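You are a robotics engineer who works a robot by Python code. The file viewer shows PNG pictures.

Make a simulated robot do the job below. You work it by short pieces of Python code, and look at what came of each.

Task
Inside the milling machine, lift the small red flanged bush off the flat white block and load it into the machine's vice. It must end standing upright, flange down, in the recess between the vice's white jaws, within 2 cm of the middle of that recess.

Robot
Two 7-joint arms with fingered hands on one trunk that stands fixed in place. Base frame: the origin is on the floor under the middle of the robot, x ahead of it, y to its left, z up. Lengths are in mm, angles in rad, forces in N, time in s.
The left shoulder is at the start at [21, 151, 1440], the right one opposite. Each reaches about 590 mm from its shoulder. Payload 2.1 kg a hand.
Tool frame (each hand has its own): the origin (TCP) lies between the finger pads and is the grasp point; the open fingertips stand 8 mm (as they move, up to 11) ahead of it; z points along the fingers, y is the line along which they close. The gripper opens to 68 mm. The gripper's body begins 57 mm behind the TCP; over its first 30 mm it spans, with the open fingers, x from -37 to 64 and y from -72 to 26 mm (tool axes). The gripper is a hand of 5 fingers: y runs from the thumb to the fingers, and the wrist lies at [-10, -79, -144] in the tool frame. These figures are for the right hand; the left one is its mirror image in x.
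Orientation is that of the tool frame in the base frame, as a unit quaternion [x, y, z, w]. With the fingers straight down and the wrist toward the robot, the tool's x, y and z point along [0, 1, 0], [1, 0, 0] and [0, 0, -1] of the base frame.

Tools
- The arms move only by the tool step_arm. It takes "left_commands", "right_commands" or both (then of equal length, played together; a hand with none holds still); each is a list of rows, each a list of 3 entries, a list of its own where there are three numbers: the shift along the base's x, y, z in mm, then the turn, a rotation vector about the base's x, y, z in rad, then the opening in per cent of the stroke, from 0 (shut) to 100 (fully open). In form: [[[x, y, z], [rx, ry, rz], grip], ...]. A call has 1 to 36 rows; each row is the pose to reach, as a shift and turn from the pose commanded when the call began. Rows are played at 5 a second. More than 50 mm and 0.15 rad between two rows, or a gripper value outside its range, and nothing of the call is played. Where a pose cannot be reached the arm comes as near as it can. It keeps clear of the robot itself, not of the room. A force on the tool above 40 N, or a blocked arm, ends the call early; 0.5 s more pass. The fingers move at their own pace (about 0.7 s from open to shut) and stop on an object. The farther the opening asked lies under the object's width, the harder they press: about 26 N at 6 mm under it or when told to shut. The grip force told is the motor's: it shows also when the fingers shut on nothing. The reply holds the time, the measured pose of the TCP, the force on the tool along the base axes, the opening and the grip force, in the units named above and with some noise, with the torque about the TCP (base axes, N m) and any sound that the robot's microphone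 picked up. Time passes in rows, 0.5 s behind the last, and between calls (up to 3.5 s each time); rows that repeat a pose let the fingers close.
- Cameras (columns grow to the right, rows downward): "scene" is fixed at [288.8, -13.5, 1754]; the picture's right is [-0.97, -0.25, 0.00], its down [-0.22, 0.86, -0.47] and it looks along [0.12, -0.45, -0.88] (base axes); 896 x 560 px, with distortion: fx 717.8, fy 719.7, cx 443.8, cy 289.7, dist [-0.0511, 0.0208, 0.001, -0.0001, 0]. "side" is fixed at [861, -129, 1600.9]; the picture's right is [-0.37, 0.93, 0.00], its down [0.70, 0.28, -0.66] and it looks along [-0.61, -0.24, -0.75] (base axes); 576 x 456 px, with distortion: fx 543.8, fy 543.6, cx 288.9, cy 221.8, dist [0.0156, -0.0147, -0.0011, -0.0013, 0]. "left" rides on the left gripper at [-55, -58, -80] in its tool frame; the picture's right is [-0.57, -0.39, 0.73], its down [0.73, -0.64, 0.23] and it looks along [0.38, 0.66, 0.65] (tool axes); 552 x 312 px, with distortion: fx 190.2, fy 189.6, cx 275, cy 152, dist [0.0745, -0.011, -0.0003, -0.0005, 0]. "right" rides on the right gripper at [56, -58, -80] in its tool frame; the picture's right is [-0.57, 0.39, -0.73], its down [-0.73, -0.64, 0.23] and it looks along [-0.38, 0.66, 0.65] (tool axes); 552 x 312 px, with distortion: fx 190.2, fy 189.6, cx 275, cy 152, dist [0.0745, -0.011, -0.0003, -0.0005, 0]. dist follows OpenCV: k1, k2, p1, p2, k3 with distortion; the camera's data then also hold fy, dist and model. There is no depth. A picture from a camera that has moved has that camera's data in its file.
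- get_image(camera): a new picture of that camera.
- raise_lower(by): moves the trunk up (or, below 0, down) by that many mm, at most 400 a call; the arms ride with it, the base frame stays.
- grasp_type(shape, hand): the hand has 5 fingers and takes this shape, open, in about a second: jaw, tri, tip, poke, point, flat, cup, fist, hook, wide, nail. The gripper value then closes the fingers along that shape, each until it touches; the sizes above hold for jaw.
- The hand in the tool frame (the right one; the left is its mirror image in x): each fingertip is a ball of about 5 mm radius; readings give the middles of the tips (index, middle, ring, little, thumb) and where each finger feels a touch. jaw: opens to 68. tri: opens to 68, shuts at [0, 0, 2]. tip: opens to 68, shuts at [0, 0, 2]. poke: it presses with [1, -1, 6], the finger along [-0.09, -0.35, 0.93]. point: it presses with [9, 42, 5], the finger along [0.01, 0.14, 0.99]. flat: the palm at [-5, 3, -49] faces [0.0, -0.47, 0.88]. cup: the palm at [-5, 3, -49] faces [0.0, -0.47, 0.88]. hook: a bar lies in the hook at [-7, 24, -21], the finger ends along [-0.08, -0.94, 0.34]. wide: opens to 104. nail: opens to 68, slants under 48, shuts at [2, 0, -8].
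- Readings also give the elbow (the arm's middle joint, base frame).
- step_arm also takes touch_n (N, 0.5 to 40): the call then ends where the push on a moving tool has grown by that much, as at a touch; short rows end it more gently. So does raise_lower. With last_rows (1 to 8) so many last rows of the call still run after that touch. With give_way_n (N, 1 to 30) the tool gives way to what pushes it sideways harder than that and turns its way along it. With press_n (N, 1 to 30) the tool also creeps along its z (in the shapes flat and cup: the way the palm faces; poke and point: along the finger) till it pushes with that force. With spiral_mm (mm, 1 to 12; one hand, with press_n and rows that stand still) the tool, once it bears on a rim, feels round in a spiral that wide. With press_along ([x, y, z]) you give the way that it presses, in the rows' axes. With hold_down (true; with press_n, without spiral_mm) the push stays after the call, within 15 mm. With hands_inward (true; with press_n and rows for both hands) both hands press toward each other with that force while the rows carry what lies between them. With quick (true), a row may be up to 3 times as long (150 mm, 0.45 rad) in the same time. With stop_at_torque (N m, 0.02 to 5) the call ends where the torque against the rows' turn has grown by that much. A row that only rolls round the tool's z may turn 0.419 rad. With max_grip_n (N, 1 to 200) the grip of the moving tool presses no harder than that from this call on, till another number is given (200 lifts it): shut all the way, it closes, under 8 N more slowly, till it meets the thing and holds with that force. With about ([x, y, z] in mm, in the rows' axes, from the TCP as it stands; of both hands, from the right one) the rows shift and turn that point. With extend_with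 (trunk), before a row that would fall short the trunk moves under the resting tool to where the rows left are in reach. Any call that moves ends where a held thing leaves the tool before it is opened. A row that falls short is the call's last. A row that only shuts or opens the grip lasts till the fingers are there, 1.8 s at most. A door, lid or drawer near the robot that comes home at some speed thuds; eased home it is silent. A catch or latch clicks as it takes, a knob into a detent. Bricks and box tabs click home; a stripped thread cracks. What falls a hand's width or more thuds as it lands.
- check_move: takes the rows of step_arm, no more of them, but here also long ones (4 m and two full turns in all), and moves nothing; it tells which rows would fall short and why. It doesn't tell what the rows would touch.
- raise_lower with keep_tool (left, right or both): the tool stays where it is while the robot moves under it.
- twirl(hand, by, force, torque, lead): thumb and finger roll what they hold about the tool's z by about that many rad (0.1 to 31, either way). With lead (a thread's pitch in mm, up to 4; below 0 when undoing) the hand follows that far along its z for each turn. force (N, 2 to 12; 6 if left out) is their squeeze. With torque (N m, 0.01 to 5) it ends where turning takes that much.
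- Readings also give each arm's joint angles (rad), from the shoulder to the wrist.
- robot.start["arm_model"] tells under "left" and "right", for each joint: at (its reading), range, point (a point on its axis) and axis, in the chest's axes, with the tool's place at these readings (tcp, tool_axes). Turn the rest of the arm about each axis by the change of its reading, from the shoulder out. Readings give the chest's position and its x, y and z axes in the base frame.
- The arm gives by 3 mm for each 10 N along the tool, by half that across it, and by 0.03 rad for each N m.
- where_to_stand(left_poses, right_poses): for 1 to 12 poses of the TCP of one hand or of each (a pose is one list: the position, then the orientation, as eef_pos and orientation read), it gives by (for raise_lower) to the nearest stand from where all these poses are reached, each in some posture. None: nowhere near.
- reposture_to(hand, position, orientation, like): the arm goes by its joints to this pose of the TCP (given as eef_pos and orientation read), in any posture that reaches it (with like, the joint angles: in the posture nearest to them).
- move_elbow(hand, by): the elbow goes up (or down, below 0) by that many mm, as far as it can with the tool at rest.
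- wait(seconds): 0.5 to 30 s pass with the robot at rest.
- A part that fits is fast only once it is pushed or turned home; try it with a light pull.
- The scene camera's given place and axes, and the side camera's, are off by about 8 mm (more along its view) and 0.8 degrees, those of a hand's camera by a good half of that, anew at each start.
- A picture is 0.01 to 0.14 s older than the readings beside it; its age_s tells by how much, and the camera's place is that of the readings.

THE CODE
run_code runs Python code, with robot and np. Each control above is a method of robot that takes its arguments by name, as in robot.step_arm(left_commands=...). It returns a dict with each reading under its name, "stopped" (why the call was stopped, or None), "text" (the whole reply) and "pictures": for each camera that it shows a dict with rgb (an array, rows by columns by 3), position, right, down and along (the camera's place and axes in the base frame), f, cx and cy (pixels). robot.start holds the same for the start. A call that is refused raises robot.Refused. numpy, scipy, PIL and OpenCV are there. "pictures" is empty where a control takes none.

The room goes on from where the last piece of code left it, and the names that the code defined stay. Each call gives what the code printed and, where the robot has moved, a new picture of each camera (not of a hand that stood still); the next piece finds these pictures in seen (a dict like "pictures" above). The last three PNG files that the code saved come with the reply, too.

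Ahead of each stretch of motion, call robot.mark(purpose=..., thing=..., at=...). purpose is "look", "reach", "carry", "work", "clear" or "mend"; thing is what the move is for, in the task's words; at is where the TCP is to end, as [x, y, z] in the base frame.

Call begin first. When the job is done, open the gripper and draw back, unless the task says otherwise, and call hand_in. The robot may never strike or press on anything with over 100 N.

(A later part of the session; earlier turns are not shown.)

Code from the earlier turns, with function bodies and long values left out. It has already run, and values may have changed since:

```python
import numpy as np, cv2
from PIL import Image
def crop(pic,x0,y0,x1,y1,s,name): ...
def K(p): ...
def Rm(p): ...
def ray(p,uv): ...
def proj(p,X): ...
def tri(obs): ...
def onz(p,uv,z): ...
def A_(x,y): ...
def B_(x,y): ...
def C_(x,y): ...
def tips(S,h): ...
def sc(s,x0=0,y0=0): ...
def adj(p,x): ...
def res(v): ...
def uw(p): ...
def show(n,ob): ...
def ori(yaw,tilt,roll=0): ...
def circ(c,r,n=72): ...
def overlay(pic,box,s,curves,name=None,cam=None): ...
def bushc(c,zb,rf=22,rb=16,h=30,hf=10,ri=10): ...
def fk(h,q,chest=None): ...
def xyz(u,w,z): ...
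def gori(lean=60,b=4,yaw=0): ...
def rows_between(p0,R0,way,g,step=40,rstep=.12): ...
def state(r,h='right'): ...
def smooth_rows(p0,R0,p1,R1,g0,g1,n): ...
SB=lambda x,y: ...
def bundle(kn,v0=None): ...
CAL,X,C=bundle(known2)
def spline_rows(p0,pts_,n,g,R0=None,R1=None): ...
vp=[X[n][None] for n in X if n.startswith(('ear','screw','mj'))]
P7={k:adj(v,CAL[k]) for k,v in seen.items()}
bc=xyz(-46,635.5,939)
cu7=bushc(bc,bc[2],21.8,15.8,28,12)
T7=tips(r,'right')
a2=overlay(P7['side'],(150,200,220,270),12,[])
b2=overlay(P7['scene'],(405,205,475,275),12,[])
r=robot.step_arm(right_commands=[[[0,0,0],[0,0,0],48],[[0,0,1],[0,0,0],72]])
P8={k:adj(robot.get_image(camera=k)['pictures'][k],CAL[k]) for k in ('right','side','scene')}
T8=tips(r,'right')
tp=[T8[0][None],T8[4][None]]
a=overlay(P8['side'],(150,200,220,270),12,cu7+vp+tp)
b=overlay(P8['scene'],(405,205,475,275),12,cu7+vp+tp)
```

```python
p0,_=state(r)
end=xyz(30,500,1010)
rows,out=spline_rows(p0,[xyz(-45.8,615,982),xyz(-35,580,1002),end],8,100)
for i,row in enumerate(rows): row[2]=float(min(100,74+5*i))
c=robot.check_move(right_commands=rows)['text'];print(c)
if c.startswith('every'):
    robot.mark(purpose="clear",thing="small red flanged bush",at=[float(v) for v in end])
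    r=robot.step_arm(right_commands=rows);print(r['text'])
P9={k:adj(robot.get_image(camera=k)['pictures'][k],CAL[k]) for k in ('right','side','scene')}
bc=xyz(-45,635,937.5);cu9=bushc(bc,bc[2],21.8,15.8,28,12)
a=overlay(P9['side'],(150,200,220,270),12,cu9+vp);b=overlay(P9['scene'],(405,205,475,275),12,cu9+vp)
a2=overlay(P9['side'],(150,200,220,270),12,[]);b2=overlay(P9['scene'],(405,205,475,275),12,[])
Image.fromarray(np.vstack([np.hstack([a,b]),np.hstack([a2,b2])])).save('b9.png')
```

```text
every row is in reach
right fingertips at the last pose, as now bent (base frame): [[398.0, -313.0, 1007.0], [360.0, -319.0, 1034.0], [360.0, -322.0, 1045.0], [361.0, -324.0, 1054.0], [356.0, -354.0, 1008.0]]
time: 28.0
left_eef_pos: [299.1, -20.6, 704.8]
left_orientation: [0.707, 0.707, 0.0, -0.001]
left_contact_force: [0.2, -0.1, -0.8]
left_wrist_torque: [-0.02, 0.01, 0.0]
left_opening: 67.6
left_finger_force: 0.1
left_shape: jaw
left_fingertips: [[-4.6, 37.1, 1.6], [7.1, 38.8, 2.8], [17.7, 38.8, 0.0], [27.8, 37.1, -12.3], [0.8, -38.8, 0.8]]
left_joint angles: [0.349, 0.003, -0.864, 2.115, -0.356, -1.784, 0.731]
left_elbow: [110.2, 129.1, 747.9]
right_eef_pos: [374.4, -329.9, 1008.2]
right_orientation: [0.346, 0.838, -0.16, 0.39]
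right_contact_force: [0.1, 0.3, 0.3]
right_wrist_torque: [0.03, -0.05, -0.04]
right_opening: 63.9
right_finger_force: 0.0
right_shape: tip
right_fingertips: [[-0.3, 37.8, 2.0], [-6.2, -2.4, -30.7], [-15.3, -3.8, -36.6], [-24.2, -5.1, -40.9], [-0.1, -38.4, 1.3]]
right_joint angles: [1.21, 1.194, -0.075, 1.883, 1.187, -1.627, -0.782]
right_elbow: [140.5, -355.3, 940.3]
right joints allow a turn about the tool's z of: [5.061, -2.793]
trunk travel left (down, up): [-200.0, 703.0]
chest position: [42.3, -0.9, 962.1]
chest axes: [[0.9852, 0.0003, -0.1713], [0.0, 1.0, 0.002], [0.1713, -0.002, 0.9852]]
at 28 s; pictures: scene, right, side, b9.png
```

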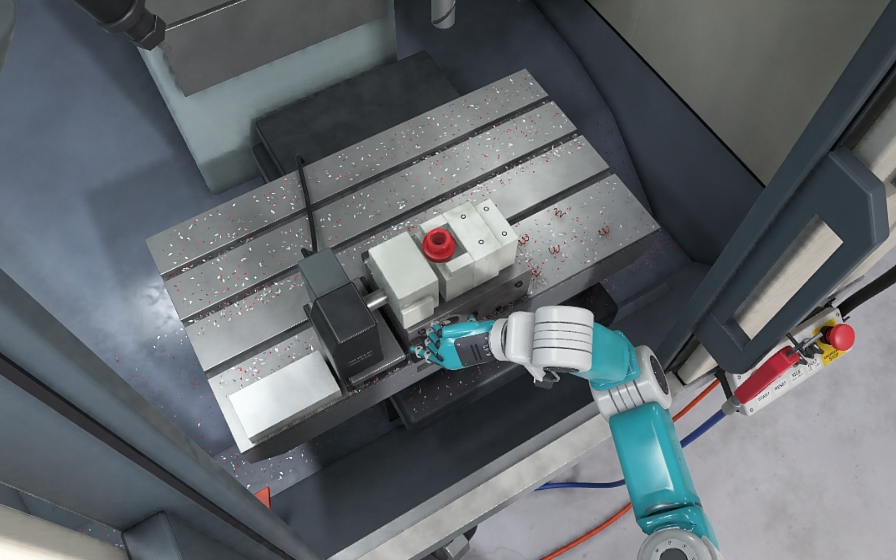

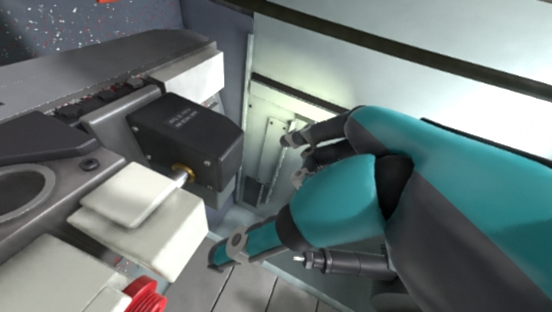

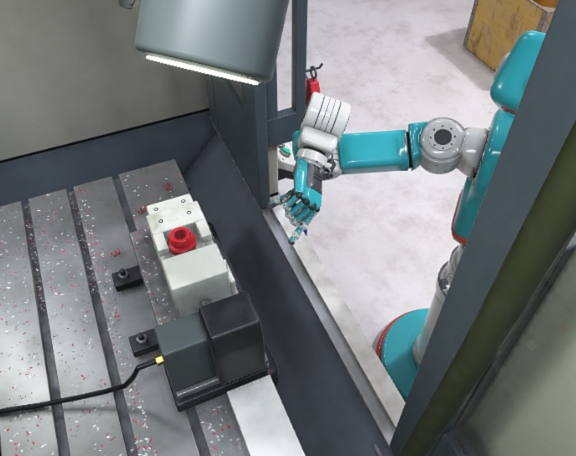

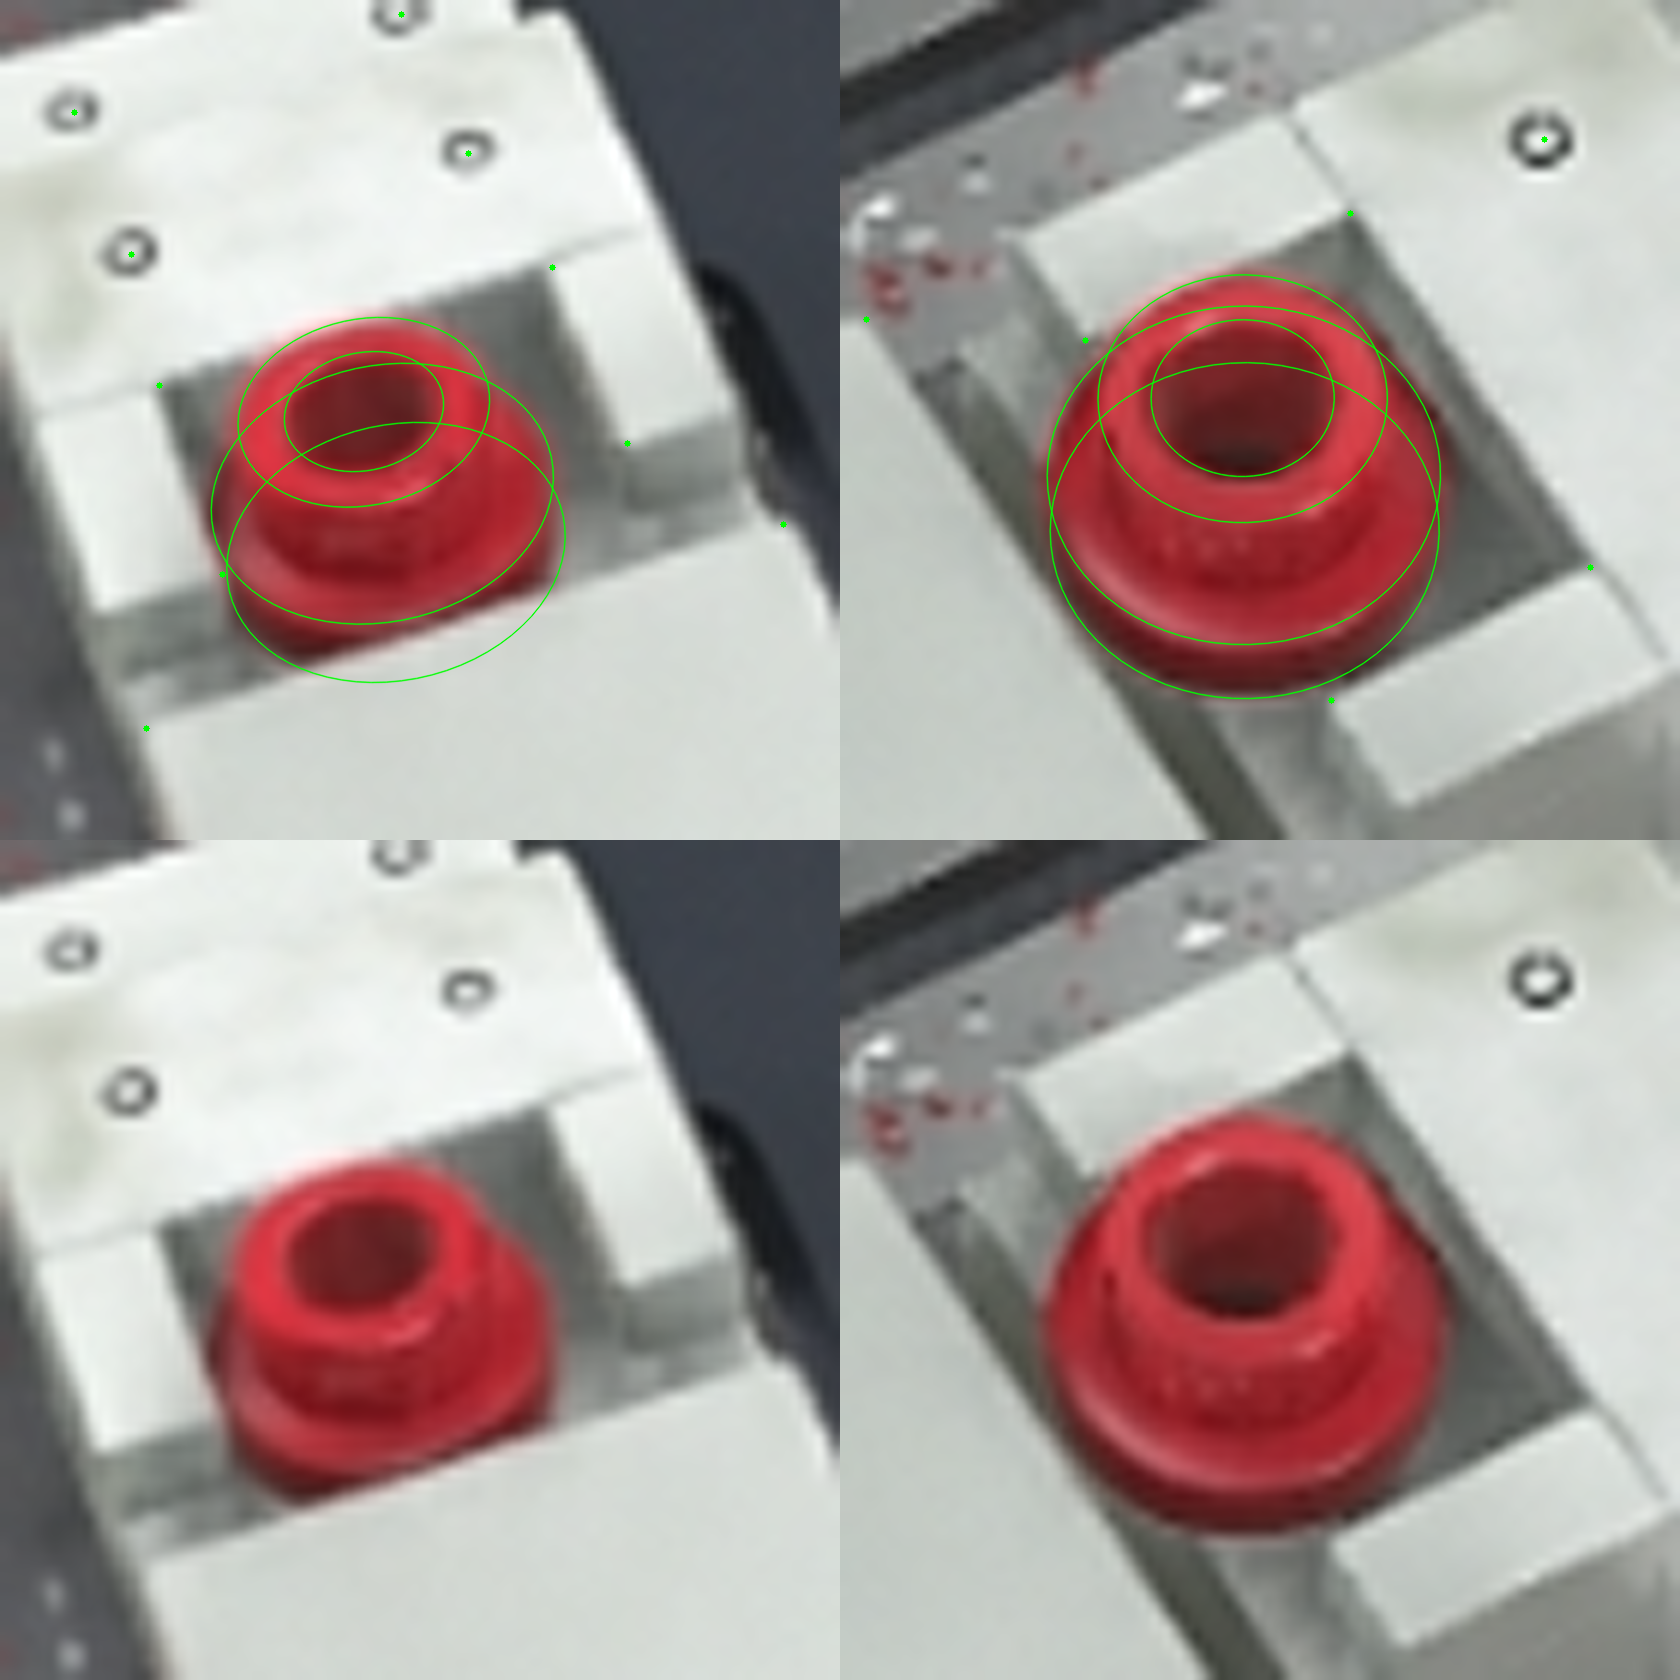

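Request:
hand_in()

```text
Handed in.
```

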